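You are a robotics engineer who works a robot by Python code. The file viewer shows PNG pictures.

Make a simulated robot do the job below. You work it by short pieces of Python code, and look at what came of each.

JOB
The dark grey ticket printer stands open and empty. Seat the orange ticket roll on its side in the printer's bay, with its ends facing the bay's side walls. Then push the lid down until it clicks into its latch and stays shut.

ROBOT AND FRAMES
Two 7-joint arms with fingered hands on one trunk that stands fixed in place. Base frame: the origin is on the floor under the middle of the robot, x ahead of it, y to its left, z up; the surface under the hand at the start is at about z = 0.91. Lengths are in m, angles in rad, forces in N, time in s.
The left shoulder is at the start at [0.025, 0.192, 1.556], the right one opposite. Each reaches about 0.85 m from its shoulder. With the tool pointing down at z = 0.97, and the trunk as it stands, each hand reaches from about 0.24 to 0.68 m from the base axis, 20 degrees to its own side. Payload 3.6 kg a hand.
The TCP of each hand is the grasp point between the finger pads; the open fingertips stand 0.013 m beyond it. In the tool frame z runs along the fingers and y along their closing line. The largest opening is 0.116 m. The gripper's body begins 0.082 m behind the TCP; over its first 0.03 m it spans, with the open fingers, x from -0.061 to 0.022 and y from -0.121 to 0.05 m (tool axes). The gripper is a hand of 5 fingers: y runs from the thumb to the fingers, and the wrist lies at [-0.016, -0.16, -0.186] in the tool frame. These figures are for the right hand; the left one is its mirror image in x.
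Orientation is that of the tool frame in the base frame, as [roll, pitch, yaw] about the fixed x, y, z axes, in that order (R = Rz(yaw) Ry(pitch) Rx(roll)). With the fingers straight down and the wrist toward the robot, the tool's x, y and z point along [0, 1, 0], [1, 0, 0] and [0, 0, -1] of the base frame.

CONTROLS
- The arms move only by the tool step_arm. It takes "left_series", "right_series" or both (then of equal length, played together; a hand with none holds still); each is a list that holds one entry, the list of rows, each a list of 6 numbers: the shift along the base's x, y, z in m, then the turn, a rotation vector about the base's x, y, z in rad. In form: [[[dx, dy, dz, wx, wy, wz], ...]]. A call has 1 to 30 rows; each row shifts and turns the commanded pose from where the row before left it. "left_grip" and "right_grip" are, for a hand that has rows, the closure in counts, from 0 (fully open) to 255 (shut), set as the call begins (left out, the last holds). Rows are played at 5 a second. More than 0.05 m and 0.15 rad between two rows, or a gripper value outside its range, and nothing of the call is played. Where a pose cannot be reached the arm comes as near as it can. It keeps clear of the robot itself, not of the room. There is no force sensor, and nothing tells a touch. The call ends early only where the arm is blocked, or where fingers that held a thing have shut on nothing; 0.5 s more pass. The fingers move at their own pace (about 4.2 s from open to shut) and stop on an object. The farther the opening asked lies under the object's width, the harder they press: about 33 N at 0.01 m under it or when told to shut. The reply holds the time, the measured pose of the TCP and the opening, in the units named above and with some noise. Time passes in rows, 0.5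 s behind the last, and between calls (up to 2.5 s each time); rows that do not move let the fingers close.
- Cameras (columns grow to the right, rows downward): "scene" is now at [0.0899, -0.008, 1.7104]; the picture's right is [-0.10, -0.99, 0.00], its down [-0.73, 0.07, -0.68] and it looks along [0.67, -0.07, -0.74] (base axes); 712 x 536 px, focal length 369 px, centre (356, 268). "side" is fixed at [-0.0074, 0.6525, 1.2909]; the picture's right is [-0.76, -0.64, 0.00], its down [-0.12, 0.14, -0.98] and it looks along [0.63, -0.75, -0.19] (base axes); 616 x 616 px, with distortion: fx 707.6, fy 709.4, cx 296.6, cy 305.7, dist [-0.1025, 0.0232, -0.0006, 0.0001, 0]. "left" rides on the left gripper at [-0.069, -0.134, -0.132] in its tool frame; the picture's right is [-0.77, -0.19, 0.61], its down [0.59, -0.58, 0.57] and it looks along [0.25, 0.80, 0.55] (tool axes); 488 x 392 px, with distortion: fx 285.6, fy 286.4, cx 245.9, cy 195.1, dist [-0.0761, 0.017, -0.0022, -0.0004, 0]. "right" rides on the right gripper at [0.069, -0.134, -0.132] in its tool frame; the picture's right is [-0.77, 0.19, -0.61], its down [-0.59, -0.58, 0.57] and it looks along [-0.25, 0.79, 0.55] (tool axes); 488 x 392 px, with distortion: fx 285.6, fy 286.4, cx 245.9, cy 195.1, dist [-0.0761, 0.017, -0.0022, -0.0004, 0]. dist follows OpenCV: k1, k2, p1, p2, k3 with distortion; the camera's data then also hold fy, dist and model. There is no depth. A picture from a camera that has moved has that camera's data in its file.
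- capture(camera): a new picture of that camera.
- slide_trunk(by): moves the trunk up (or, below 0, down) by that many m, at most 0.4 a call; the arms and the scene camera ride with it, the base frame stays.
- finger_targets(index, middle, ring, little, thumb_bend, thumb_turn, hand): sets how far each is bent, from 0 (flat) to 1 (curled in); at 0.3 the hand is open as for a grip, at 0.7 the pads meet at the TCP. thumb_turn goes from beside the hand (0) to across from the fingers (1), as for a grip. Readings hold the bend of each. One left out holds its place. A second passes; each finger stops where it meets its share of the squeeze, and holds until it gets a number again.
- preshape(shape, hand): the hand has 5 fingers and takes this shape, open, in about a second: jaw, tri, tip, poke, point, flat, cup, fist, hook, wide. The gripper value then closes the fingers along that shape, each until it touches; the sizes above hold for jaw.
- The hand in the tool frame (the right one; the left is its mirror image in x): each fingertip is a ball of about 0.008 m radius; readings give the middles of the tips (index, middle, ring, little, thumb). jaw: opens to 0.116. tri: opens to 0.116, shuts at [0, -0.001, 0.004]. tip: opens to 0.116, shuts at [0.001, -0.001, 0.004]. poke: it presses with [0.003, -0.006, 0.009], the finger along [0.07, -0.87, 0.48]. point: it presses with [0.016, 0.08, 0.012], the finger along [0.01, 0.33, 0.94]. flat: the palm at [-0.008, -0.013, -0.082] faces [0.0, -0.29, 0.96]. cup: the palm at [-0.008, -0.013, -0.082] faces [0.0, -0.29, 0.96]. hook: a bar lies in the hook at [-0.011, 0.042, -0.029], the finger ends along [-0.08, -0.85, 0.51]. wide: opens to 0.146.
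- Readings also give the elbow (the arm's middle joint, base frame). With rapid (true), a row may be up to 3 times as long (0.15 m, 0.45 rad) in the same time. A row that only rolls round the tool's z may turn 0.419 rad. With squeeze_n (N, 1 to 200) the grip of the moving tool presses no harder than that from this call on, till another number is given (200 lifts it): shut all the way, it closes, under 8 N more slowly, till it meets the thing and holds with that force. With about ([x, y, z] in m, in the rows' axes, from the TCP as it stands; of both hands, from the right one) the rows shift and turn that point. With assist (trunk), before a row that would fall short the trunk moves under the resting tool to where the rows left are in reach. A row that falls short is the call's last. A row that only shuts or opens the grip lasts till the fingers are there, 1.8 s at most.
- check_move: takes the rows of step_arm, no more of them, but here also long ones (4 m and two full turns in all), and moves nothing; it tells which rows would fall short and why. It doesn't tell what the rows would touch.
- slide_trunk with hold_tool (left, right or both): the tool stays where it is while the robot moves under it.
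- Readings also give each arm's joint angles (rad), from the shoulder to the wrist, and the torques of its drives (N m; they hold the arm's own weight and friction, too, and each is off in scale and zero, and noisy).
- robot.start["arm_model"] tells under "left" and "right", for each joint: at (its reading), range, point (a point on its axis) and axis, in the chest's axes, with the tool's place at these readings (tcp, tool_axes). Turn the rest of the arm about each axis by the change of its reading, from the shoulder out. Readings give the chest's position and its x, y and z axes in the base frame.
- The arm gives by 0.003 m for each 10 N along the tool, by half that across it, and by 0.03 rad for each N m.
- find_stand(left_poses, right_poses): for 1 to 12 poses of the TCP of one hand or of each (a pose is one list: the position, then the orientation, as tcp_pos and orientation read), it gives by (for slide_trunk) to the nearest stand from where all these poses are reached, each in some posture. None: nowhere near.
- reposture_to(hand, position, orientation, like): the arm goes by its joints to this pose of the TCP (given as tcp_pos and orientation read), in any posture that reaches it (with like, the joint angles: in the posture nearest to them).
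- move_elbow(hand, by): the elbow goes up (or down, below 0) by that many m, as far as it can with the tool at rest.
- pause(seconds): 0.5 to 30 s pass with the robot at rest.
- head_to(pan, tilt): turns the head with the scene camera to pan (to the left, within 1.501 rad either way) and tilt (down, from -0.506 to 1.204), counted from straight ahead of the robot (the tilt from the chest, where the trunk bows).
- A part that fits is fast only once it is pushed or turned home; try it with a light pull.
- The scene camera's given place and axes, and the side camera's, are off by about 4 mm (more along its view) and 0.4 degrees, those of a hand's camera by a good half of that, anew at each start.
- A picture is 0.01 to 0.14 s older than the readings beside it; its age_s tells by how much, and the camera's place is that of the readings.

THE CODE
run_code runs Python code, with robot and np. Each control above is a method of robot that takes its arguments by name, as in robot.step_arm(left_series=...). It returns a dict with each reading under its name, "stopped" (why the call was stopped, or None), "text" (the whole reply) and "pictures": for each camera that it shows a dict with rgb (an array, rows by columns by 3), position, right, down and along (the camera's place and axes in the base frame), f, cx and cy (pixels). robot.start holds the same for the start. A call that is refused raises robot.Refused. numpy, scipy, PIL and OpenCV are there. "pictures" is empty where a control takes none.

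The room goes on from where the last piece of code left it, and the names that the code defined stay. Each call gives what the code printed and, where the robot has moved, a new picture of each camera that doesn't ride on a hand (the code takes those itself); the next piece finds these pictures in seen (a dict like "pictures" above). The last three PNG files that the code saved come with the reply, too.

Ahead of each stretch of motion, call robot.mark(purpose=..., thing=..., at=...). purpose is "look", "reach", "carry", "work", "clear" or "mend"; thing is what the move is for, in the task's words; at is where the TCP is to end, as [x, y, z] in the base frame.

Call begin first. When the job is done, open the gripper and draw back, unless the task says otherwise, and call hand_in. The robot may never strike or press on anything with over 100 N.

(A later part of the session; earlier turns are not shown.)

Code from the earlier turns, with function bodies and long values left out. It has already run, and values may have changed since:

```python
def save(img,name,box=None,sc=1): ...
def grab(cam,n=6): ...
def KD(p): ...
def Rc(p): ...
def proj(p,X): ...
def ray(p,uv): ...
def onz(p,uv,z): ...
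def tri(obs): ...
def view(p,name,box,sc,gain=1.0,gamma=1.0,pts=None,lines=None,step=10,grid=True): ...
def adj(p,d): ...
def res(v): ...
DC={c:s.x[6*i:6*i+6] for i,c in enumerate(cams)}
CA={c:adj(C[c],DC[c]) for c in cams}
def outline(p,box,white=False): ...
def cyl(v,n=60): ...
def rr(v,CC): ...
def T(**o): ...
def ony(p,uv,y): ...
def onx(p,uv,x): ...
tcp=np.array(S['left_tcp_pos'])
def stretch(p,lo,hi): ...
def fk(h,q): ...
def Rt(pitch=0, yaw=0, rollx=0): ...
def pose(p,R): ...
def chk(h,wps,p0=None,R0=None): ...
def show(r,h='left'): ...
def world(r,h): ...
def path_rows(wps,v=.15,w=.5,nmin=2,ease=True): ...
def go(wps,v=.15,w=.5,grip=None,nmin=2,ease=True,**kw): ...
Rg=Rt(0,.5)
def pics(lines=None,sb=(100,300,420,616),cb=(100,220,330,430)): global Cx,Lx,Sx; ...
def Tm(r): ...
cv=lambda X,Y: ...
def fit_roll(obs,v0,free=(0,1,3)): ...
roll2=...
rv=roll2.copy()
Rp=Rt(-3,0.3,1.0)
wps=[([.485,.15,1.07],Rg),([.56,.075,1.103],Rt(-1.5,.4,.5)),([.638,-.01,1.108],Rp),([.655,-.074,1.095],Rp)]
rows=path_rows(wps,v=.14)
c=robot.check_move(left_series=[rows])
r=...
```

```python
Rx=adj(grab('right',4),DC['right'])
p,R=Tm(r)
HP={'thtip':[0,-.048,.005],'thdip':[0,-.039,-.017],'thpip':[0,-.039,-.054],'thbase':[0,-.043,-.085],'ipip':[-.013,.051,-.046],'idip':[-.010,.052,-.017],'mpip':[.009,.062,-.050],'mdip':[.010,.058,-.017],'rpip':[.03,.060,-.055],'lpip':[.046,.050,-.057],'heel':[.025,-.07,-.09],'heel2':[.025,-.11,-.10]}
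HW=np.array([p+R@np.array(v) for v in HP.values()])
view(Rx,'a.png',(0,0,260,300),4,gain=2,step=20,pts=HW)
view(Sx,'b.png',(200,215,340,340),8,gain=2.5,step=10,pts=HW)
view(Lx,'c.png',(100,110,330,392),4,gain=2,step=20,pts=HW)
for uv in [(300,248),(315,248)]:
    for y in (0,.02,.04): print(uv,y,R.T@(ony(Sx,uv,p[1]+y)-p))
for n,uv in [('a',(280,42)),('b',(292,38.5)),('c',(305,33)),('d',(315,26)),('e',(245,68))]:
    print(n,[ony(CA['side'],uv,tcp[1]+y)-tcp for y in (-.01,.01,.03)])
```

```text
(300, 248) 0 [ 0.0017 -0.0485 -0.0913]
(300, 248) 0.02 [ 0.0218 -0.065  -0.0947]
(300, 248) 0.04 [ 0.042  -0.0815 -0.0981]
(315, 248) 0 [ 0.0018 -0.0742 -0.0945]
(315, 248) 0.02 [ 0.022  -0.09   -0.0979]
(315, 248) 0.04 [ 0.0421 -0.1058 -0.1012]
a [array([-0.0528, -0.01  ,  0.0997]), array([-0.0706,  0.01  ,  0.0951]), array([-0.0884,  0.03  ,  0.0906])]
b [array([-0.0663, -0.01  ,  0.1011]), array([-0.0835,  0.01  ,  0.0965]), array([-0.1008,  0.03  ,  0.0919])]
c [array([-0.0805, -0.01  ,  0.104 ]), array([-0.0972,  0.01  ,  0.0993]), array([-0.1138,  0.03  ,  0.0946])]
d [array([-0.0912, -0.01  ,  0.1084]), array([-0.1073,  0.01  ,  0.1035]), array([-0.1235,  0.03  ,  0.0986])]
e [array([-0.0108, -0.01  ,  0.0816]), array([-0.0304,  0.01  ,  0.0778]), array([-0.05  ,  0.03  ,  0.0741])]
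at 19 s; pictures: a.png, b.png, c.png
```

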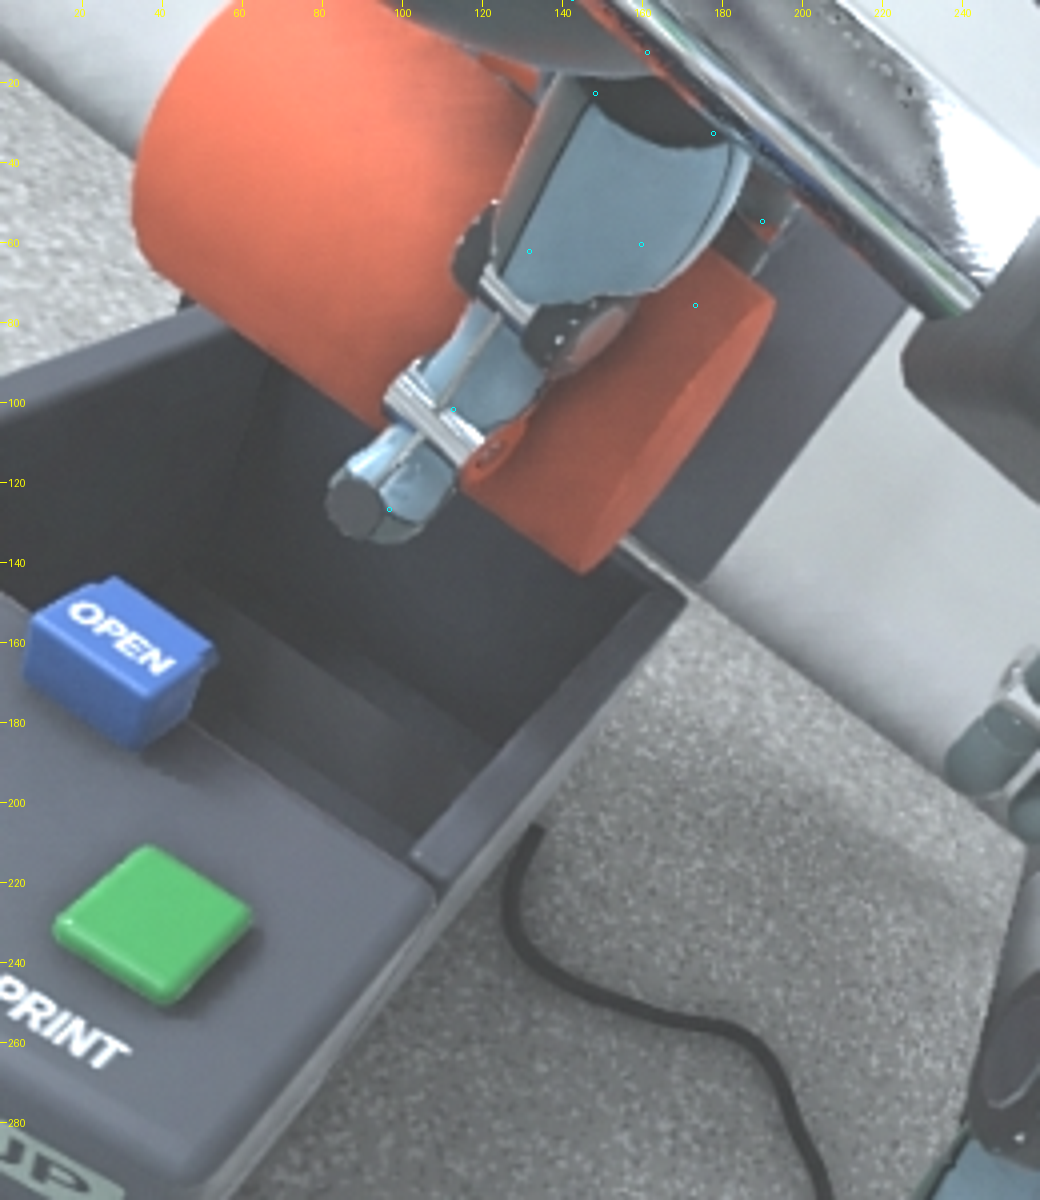

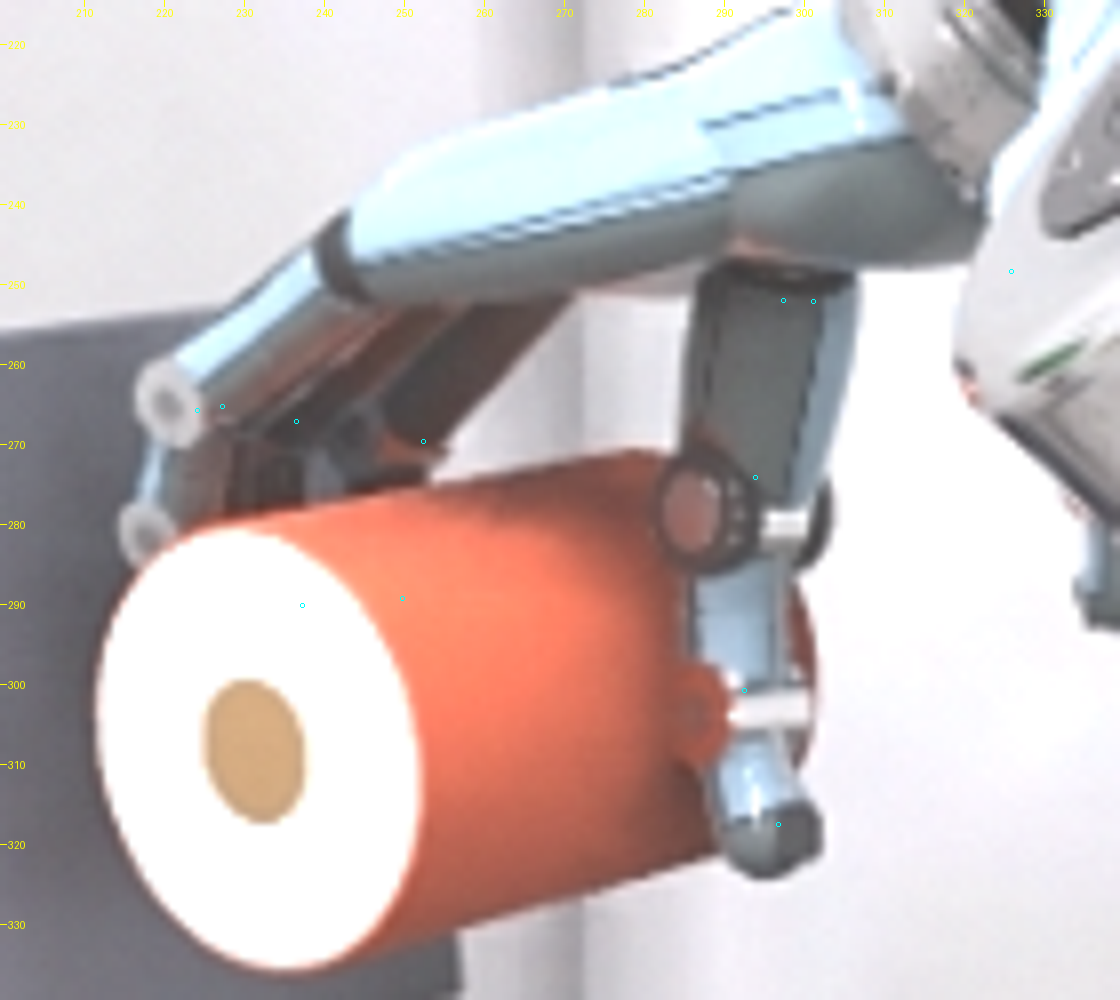

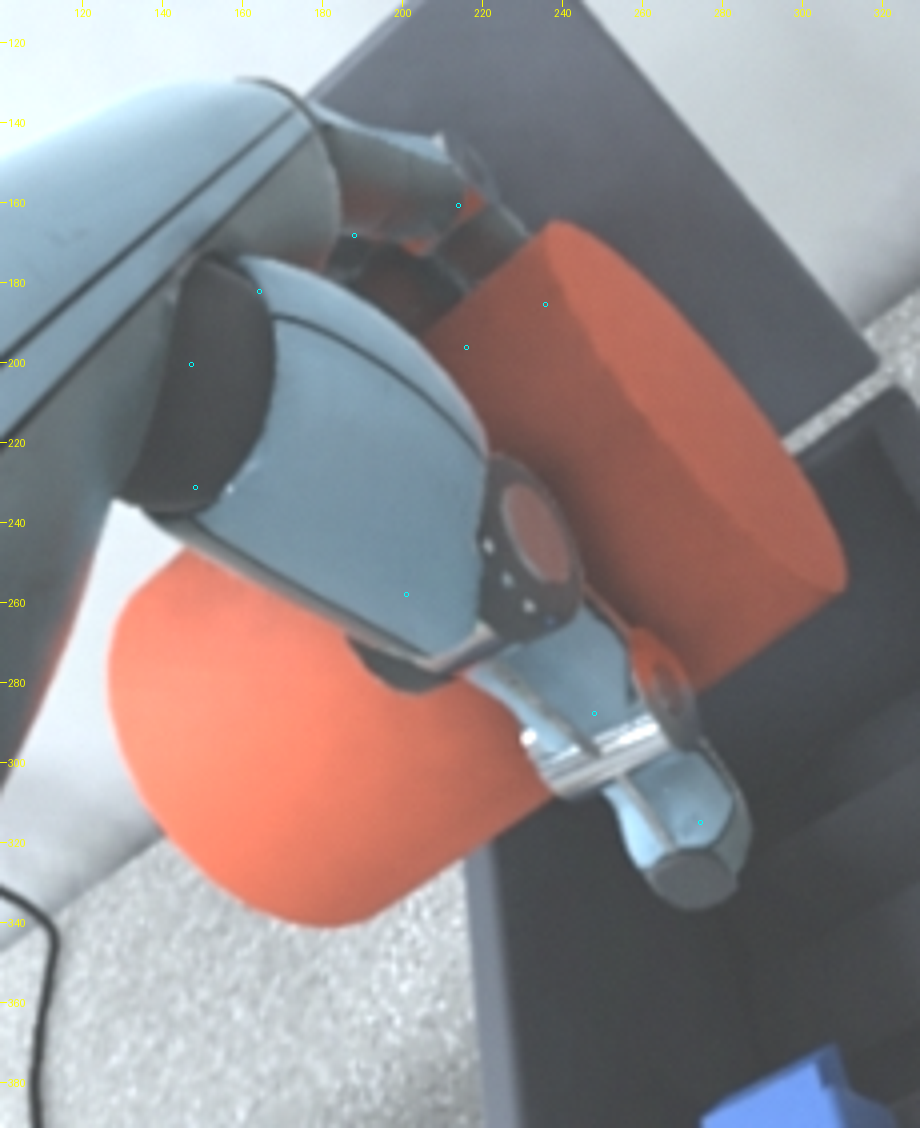

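```python
wps=[([.6525,-.076,1.04],Rp),([.6515,-.076,.972],Rp)]
c=robot.check_move(left_series=[path_rows(wps+[([.6515,-.076,.955],Rp)],v=.06)]);print(c['text'])
if 'every row is in reach' in c['text']:
    robot.mark(purpose='carry',thing='orange ticket roll',at=[.6515,-.076,.96])
    r=go(wps,v=.06)
    rv[:3]=np.array(r['left_tcp_pos'])+[.006,.0213,.0105]
    pics(None,sb=(170,290,380,460),cb=(290,170,440,320))
    Rx=adj(grab('right',4),DC['right']);p,R=Tm(r);HW=np.array([p+R@np.array(v) for v in HP.values()])
    view(Rx,'c.png',(0,30,260,300),4,gain=2,step=20,pts=HW)
```

```text
every row is in reach
left fingertips at the last pose, as now bent (base frame): [[0.697, -0.083, 0.952], [0.697, -0.065, 0.952], [0.697, -0.047, 0.958], [0.696, -0.032, 0.974], [0.603, -0.076, 0.947]]
stopped: None t 21.8
  left_tcp_pos [0.6494, -0.0766, 0.9739]
  left_orientation [3.069, -0.014, 1.577]
  left_gripper_width 0.0782
  left_bend [0.45, 0.44, 0.44, 0.46, 0.42, 0.99]
  left_fingertips [[-0.0082, 0.0447, 0.0049], [0.01, 0.0458, 0.0041], [0.0281, 0.0464, 0.0006], [0.044, 0.0462, -0.016], [-0.0003, -0.0489, 0.0057]]
  left_joint angles [0.874, 0.023, -0.813, 0.967, -0.147, -1.007, 1.115]
  left_joint torques [19.06, 2.22, 5.08, 4.94, -2.07, 0.95, 0.07]
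  left_elbow [0.2755, 0.1421, 1.1842]
  right_elbow [0.1861, -0.2244, 1.1085]
  right_tcp_pos [0.5592, -0.209, 1.1148]
  chest position [0.0027, -0.001, 1.376]
  chest axes [[0.9999, -0.0002, -0.0111], [0.0002, 1.0, 0.0002], [0.0111, -0.0002, 0.9999]]
  rows 14 err [-0.0021 -0.0006  0.0019]
at 22 s; pictures: scene, side, a.png, b.png, c.png
```

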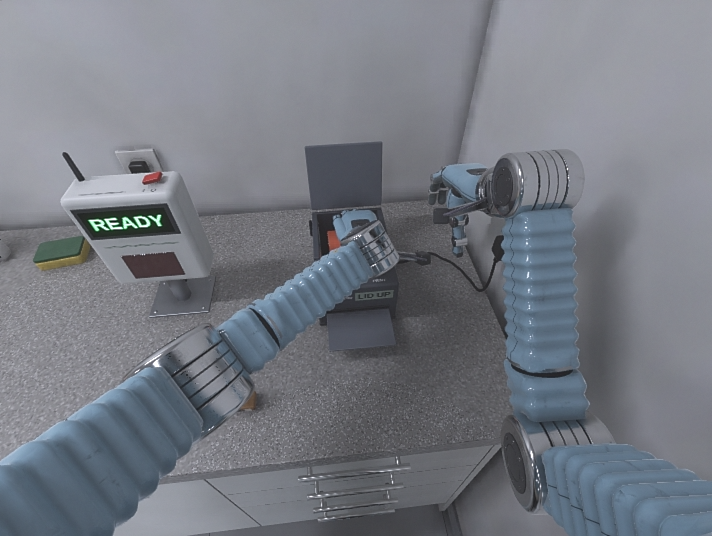

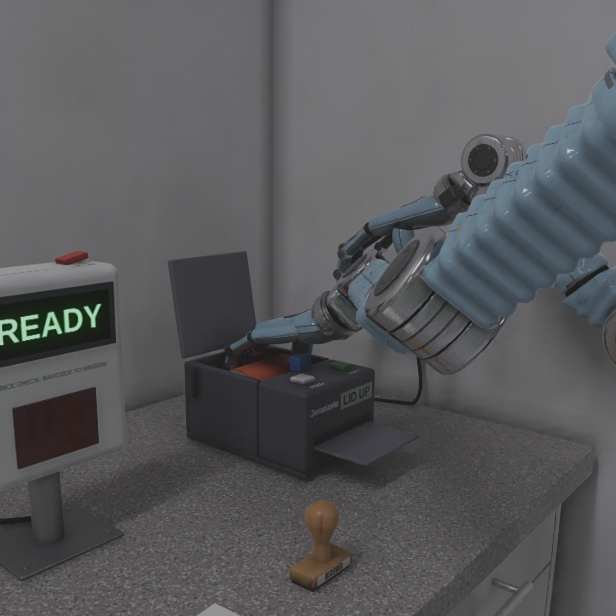

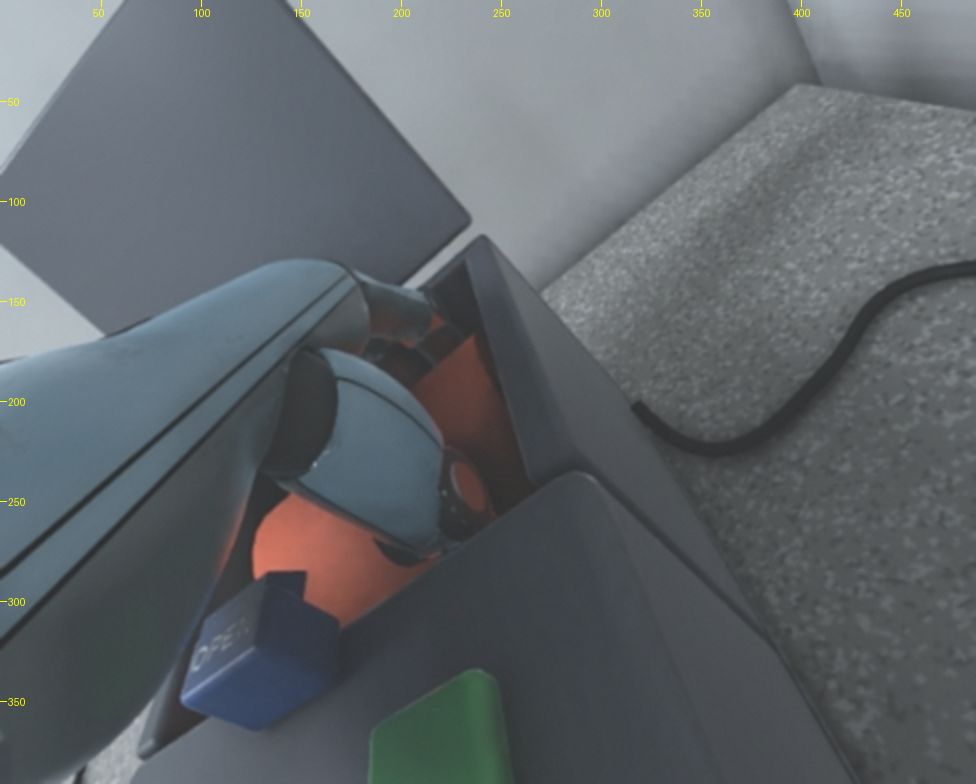

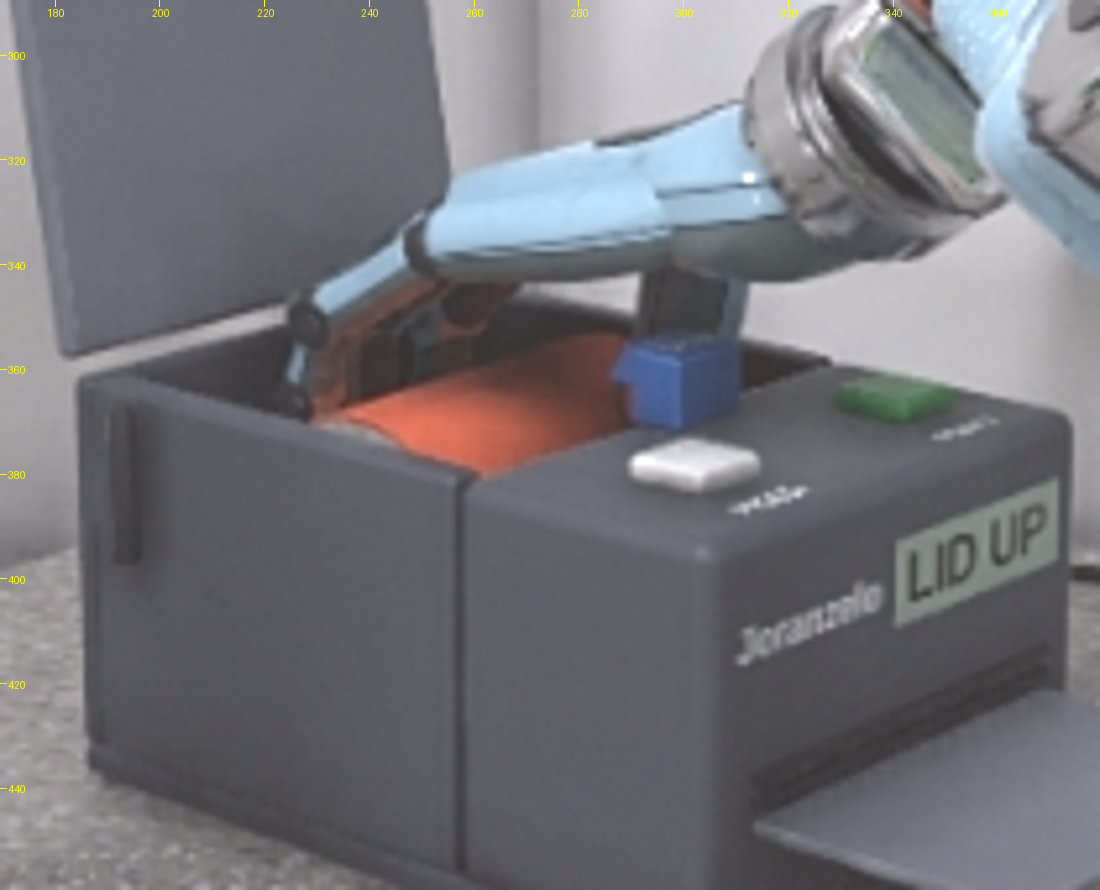

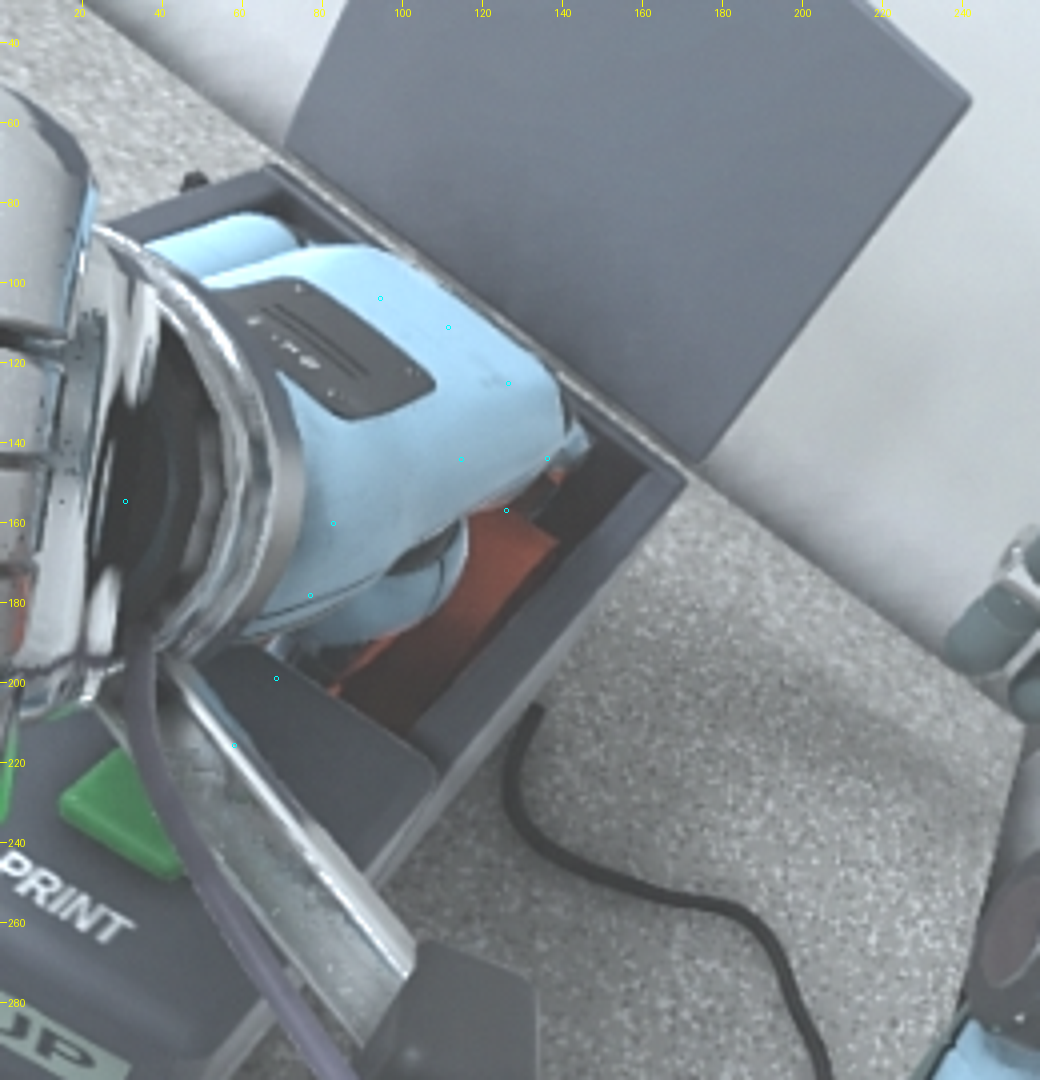

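```python
robot.mark(purpose='carry',thing='orange ticket roll',at=[.6485,-.0765,.962])
Rq=Rt(-3.5,.3,1.0)
r=go([([.649,-.0763,.970],Rq),([.6485,-.0765,.962],Rq)],v=.02)
pics(None,sb=(170,290,380,460),cb=(290,170,440,320))
Rx=adj(grab('right',4),DC['right']);view(Rx,'c.png',(0,30,260,300),4,gain=2,step=20)
```

```text
stopped: None t 23.0
  left_tcp_pos [0.6472, -0.0768, 0.9626]
  left_orientation [3.071, -0.014, 1.579]
  left_gripper_width 0.0856
  left_bend [0.45, 0.44, 0.44, 0.46, 0.41, 0.99]
  left_fingertips [[-0.008, 0.0435, 0.0045], [0.01, 0.0458, 0.0041], [0.0281, 0.0464, 0.0006], [0.044, 0.0462, -0.016], [-0.0002, -0.0488, 0.0059]]
  left_joint angles [0.874, 0.026, -0.845, 0.948, -0.141, -0.991, 1.147]
  left_joint torques [18.54, 0.57, 4.72, 5.59, -1.92, 0.85, 0.04]
  left_elbow [0.2757, 0.1405, 1.1837]
  right_elbow [0.1861, -0.2244, 1.1085]
  right_tcp_pos [0.5597, -0.2104, 1.115]
  chest position [0.0025, -0.0005, 1.3762]
  chest axes [[0.9999, 0.0001, -0.0123], [-0.0001, 1.0, 0.0002], [0.0123, -0.0002, 0.9999]]
  rows 4 err [-0.0013 -0.0003  0.0006]
at 23 s; pictures: scene, side, a.png, b.png, c.png
```

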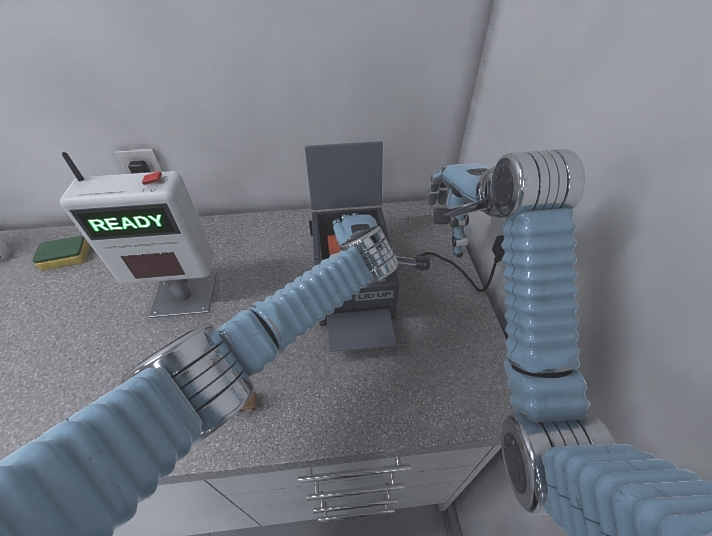

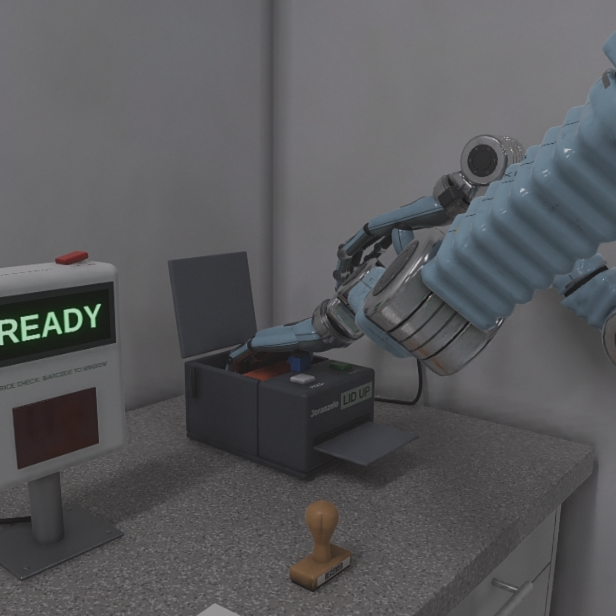

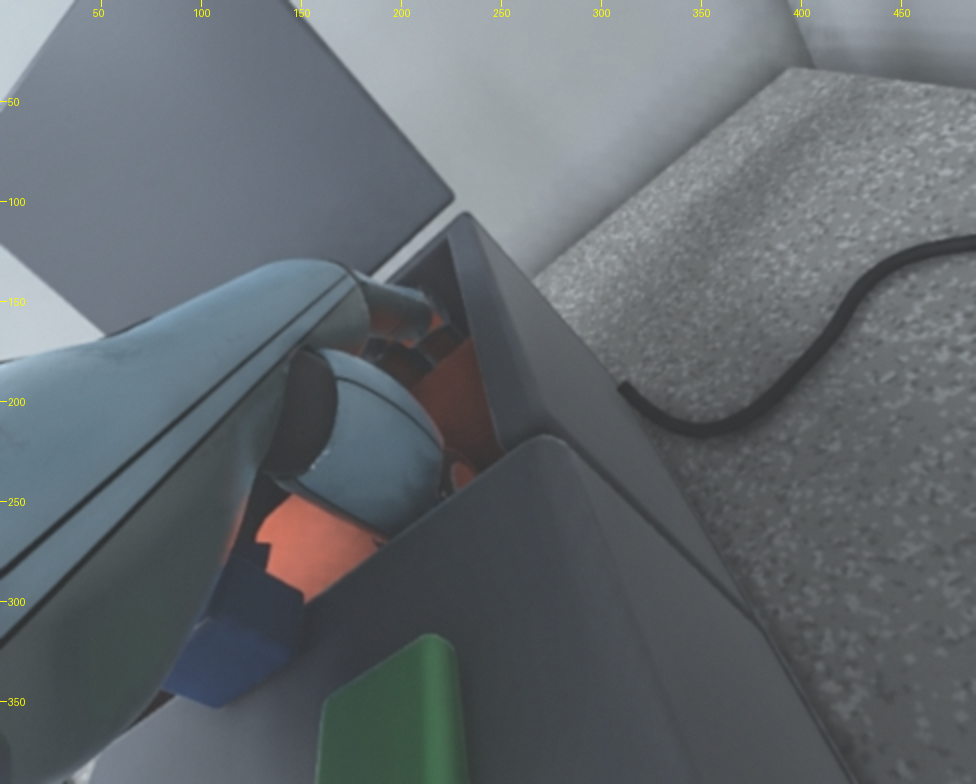

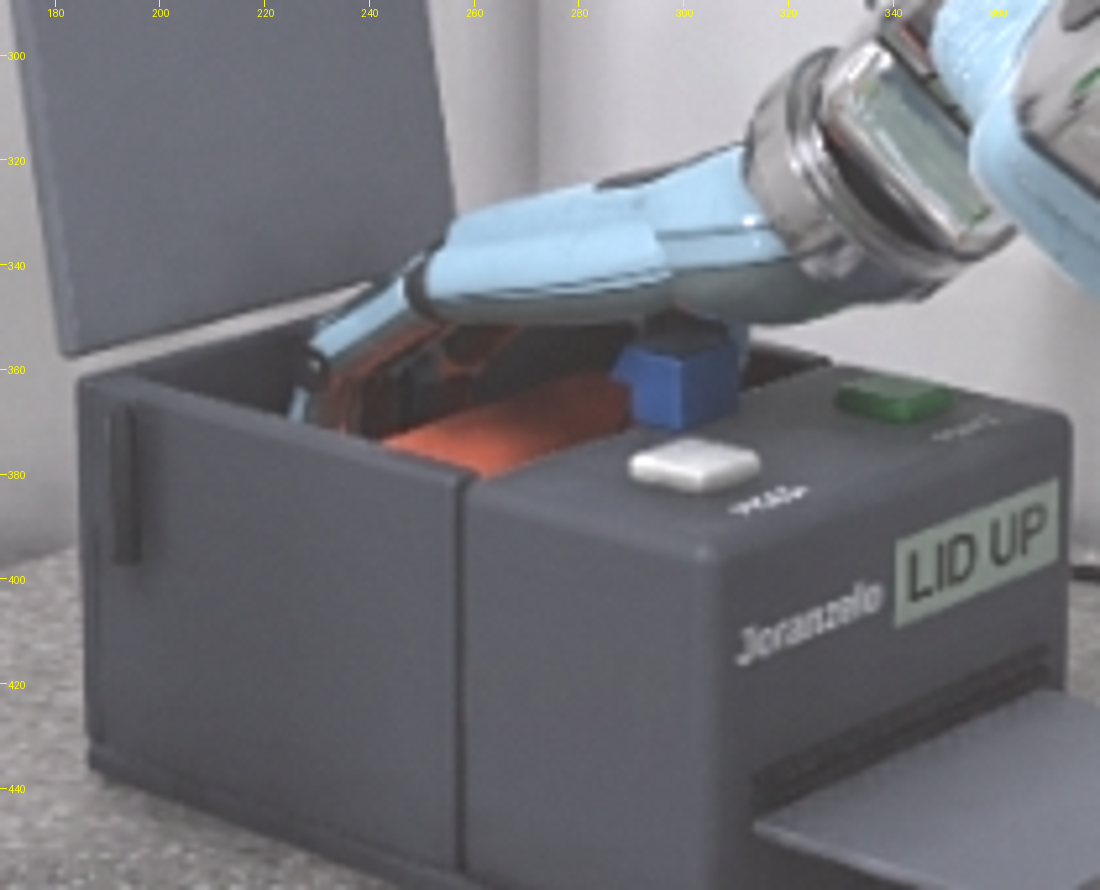

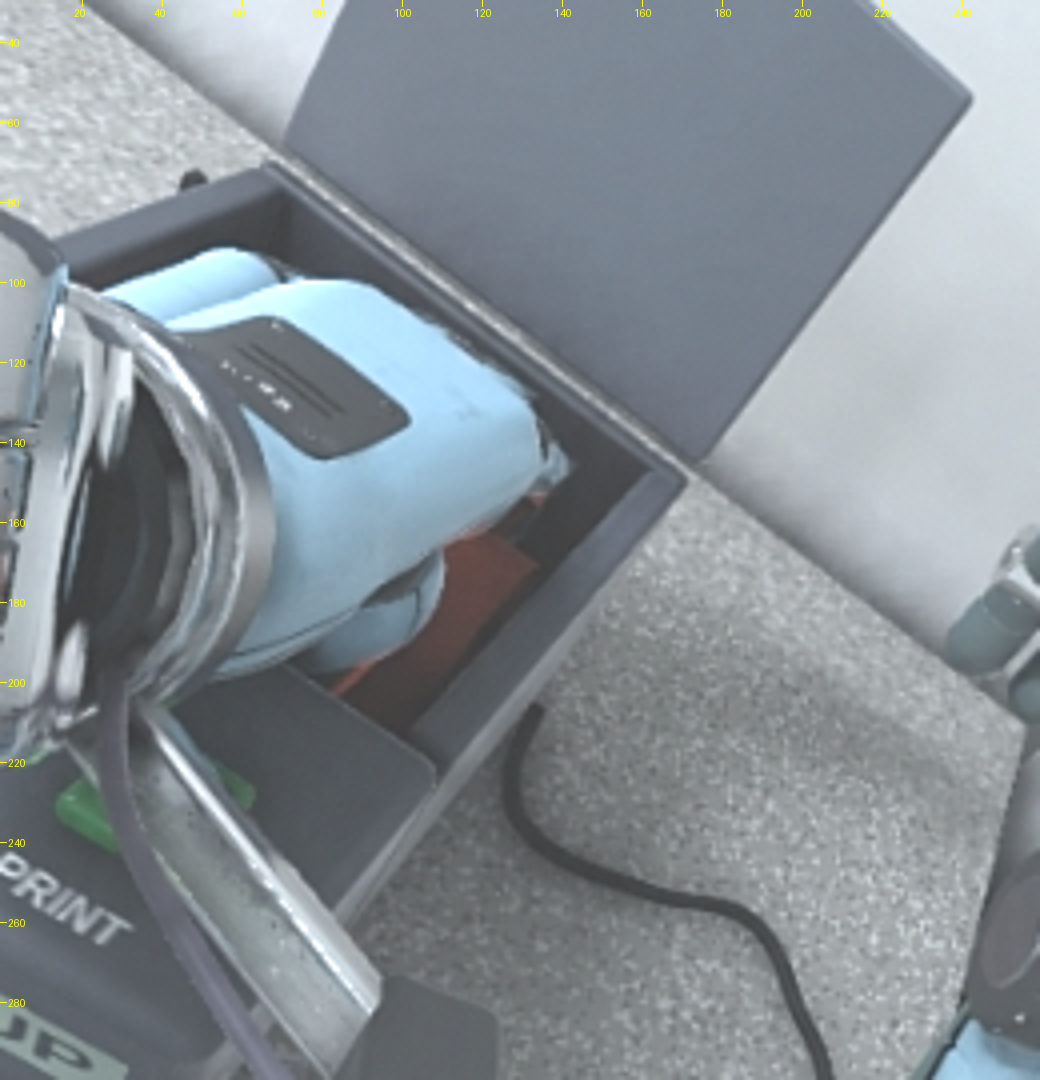

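```python
robot.mark(purpose='clear',thing='orange ticket roll',at=[.6485,-.0765,.962])
r=robot.step_arm(left_series=[[[0,0,0,0,0,0]]],left_grip=62); show(r)
pics(None,sb=(170,290,380,460),cb=(290,170,440,320))
Rx=adj(grab('right',4),DC['right']);seat=np.array([.656,-.055,.9595,0,.0377,.1025]);view(Rx,'c.png',(0,30,260,300),4,gain=2,step=20,lines=cyl(seat))
```

```text
stopped: None t 23.5
  left_tcp_pos [0.6475, -0.0765, 0.9609]
  left_orientation [3.071, -0.014, 1.579]
  left_gripper_width 0.0875
  left_bend [0.44, 0.44, 0.43, 0.46, 0.38, 0.99]
  left_fingertips [[-0.0083, 0.0462, 0.005], [0.0102, 0.0461, 0.0059], [0.0282, 0.047, 0.0009], [0.044, 0.0462, -0.016], [0.0004, -0.0506, 0.0062]]
  left_joint angles [0.874, 0.024, -0.845, 0.942, -0.143, -0.986, 1.148]
  left_joint torques [18.54, 0.23, 4.57, 6.08, -1.82, 0.8, 0.01]
  left_elbow [0.2757, 0.1405, 1.1837]
  right_elbow [0.1861, -0.2244, 1.1085]
  right_tcp_pos [0.5598, -0.2105, 1.1149]
  chest position [0.0024, -0.0006, 1.3762]
  chest axes [[0.9999, -0.0001, -0.0123], [0.0001, 1.0, 0.0002], [0.0123, -0.0002, 0.9999]]
at 24 s; pictures: scene, side, a.png, b.png, c.png
```

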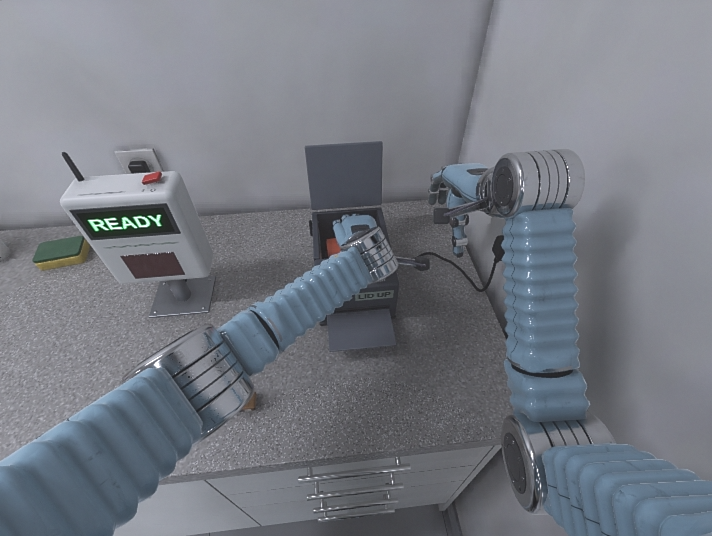

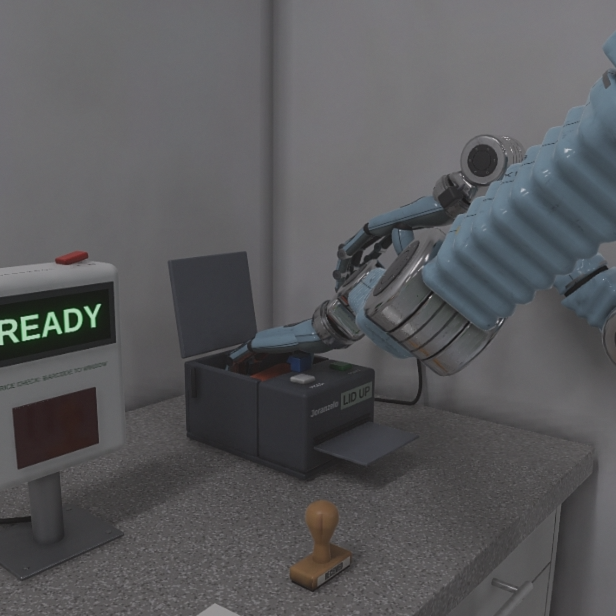

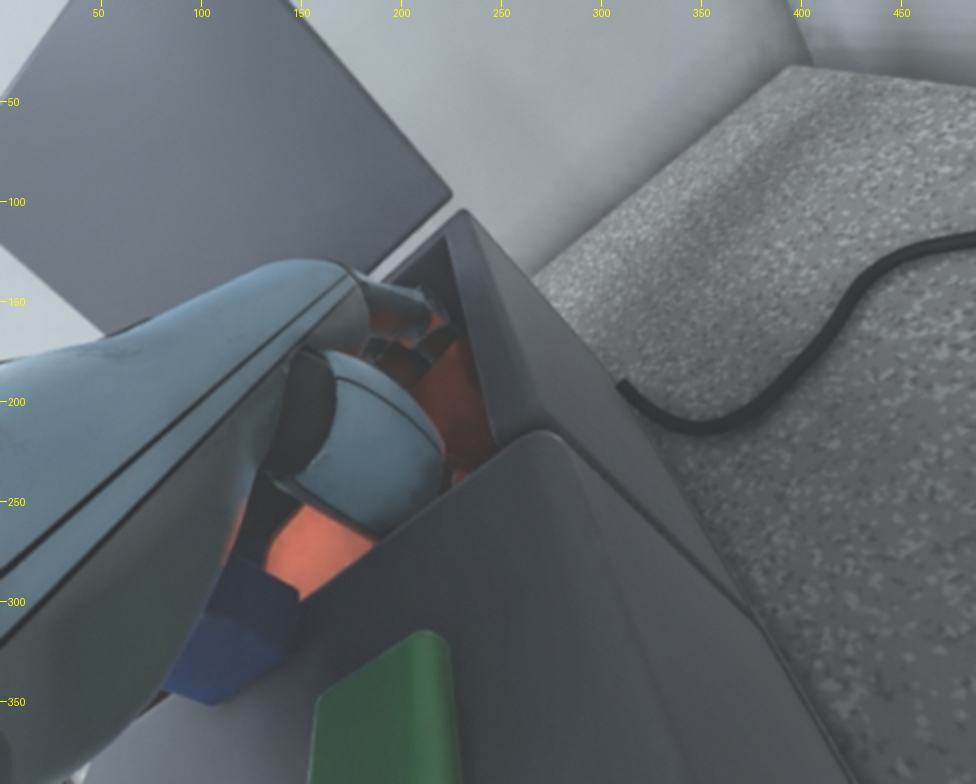

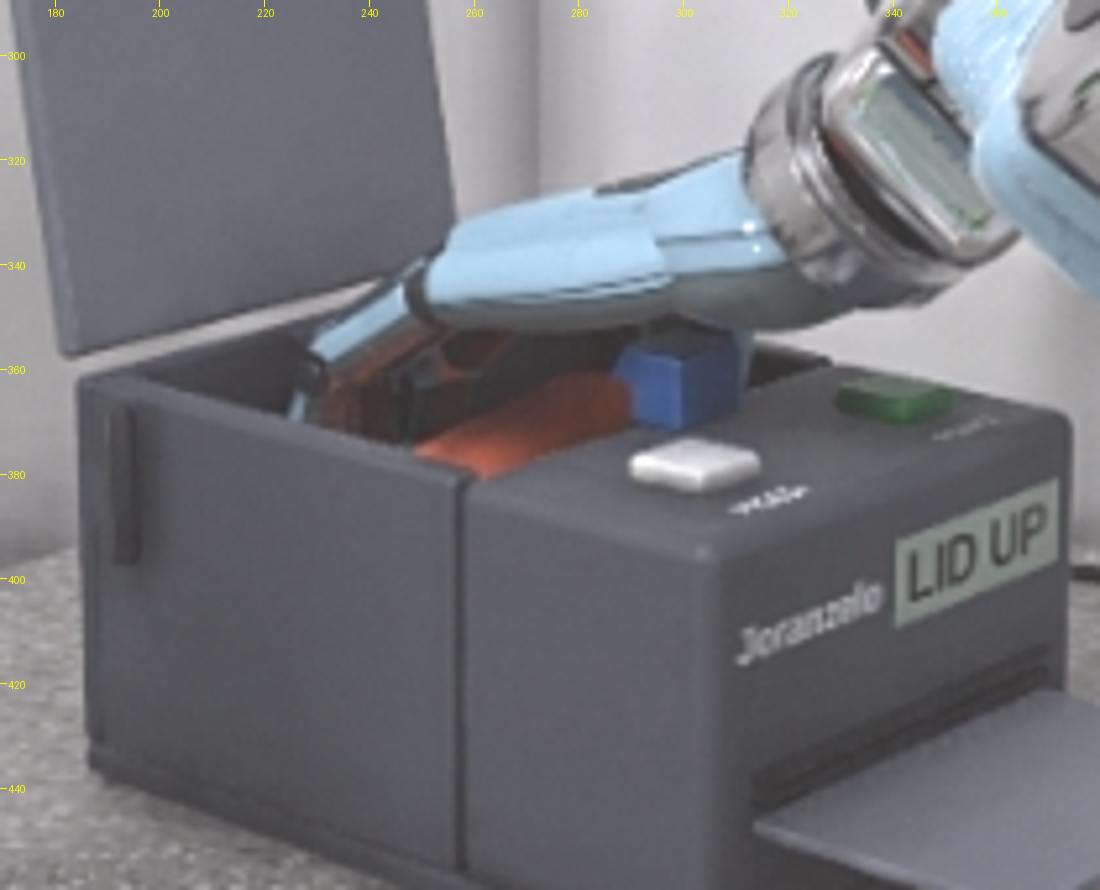

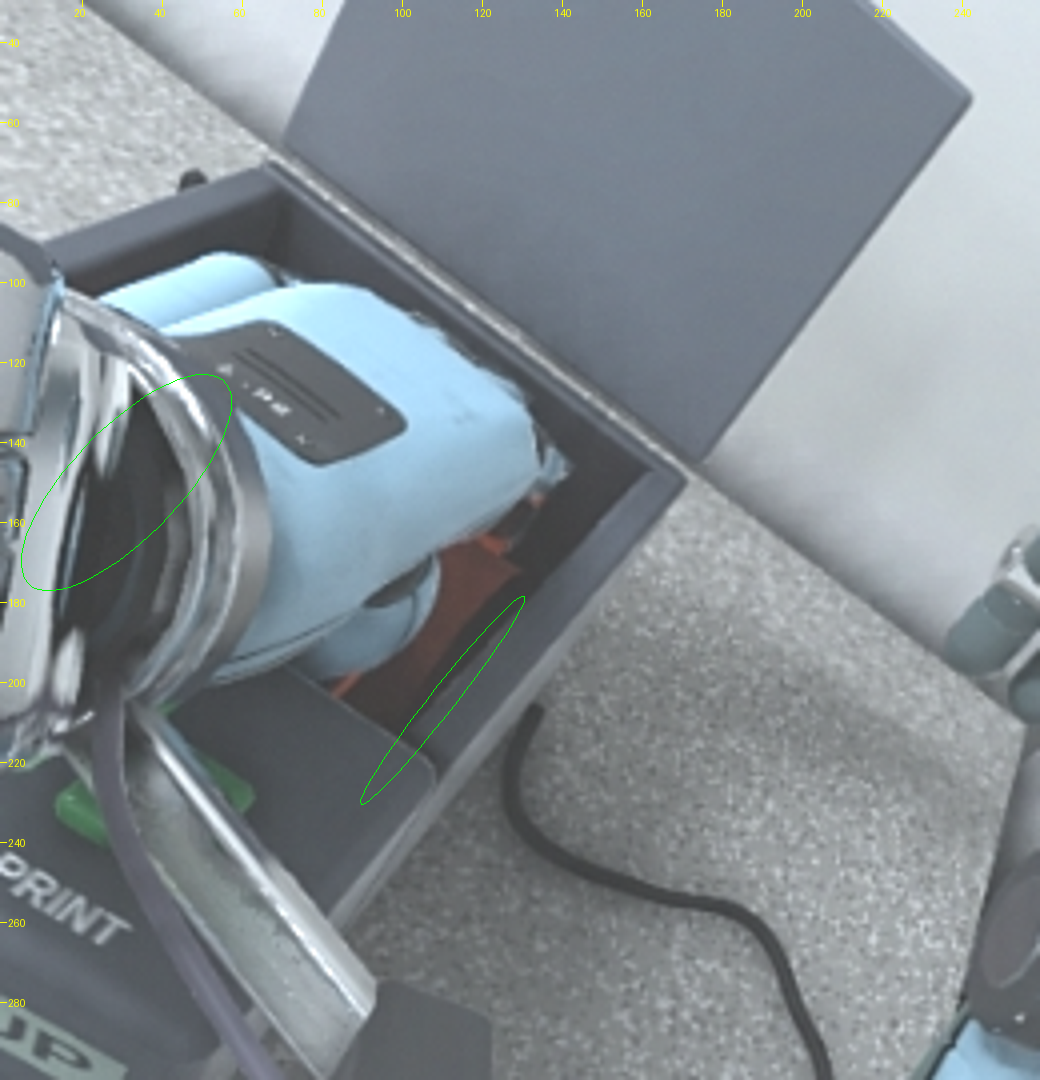

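```python
robot.mark(purpose='clear',thing='orange ticket roll',at=[.651,-.0765,1.0])
r=go([([.6495,-.0765,.968],Rq),([.651,-.0765,1.0],Rq)],v=.025,grip=46)
pics(None,sb=(170,290,380,460),cb=(290,170,440,320))
Rx=adj(grab('right',4),DC['right']);view(Rx,'c.png',(0,30,260,300),4,gain=2,step=20,lines=cyl(seat))
view(Lx,'a.png',(0,0,488,392),2,gain=1.8,step=50,lines=cyl(seat))
```

```text
stopped: None t 26.5
  left_tcp_pos [0.6508, -0.0765, 0.9941]
  left_orientation [3.056, -0.014, 1.587]
  left_gripper_width 0.0896
  left_bend [0.41, 0.43, 0.41, 0.43, 0.38, 0.99]
  left_fingertips [[-0.0081, 0.0499, 0.0049], [0.0102, 0.0461, 0.0059], [0.0282, 0.0501, 0.0], [0.0438, 0.0513, -0.016], [0.0016, -0.0541, 0.005]]
  left_joint angles [0.885, 0.051, -0.82, 1.047, -0.129, -1.073, 1.112]
  left_joint torques [25.48, -0.27, 7.05, 9.73, -2.87, 1.65, -0.02]
  left_elbow [0.2769, 0.1496, 1.1871]
  right_elbow [0.1861, -0.2244, 1.1085]
  right_tcp_pos [0.5613, -0.2095, 1.1144]
  chest position [0.0055, -0.0004, 1.375]
  chest axes [[0.9999, 0.0, -0.0133], [0.0, 1.0, 0.0003], [0.0133, -0.0003, 0.9999]]
  rows 11 err [-0.0002  0.     -0.0059]
at 27 s; pictures: scene, side, b.png, c.png, a.png
```

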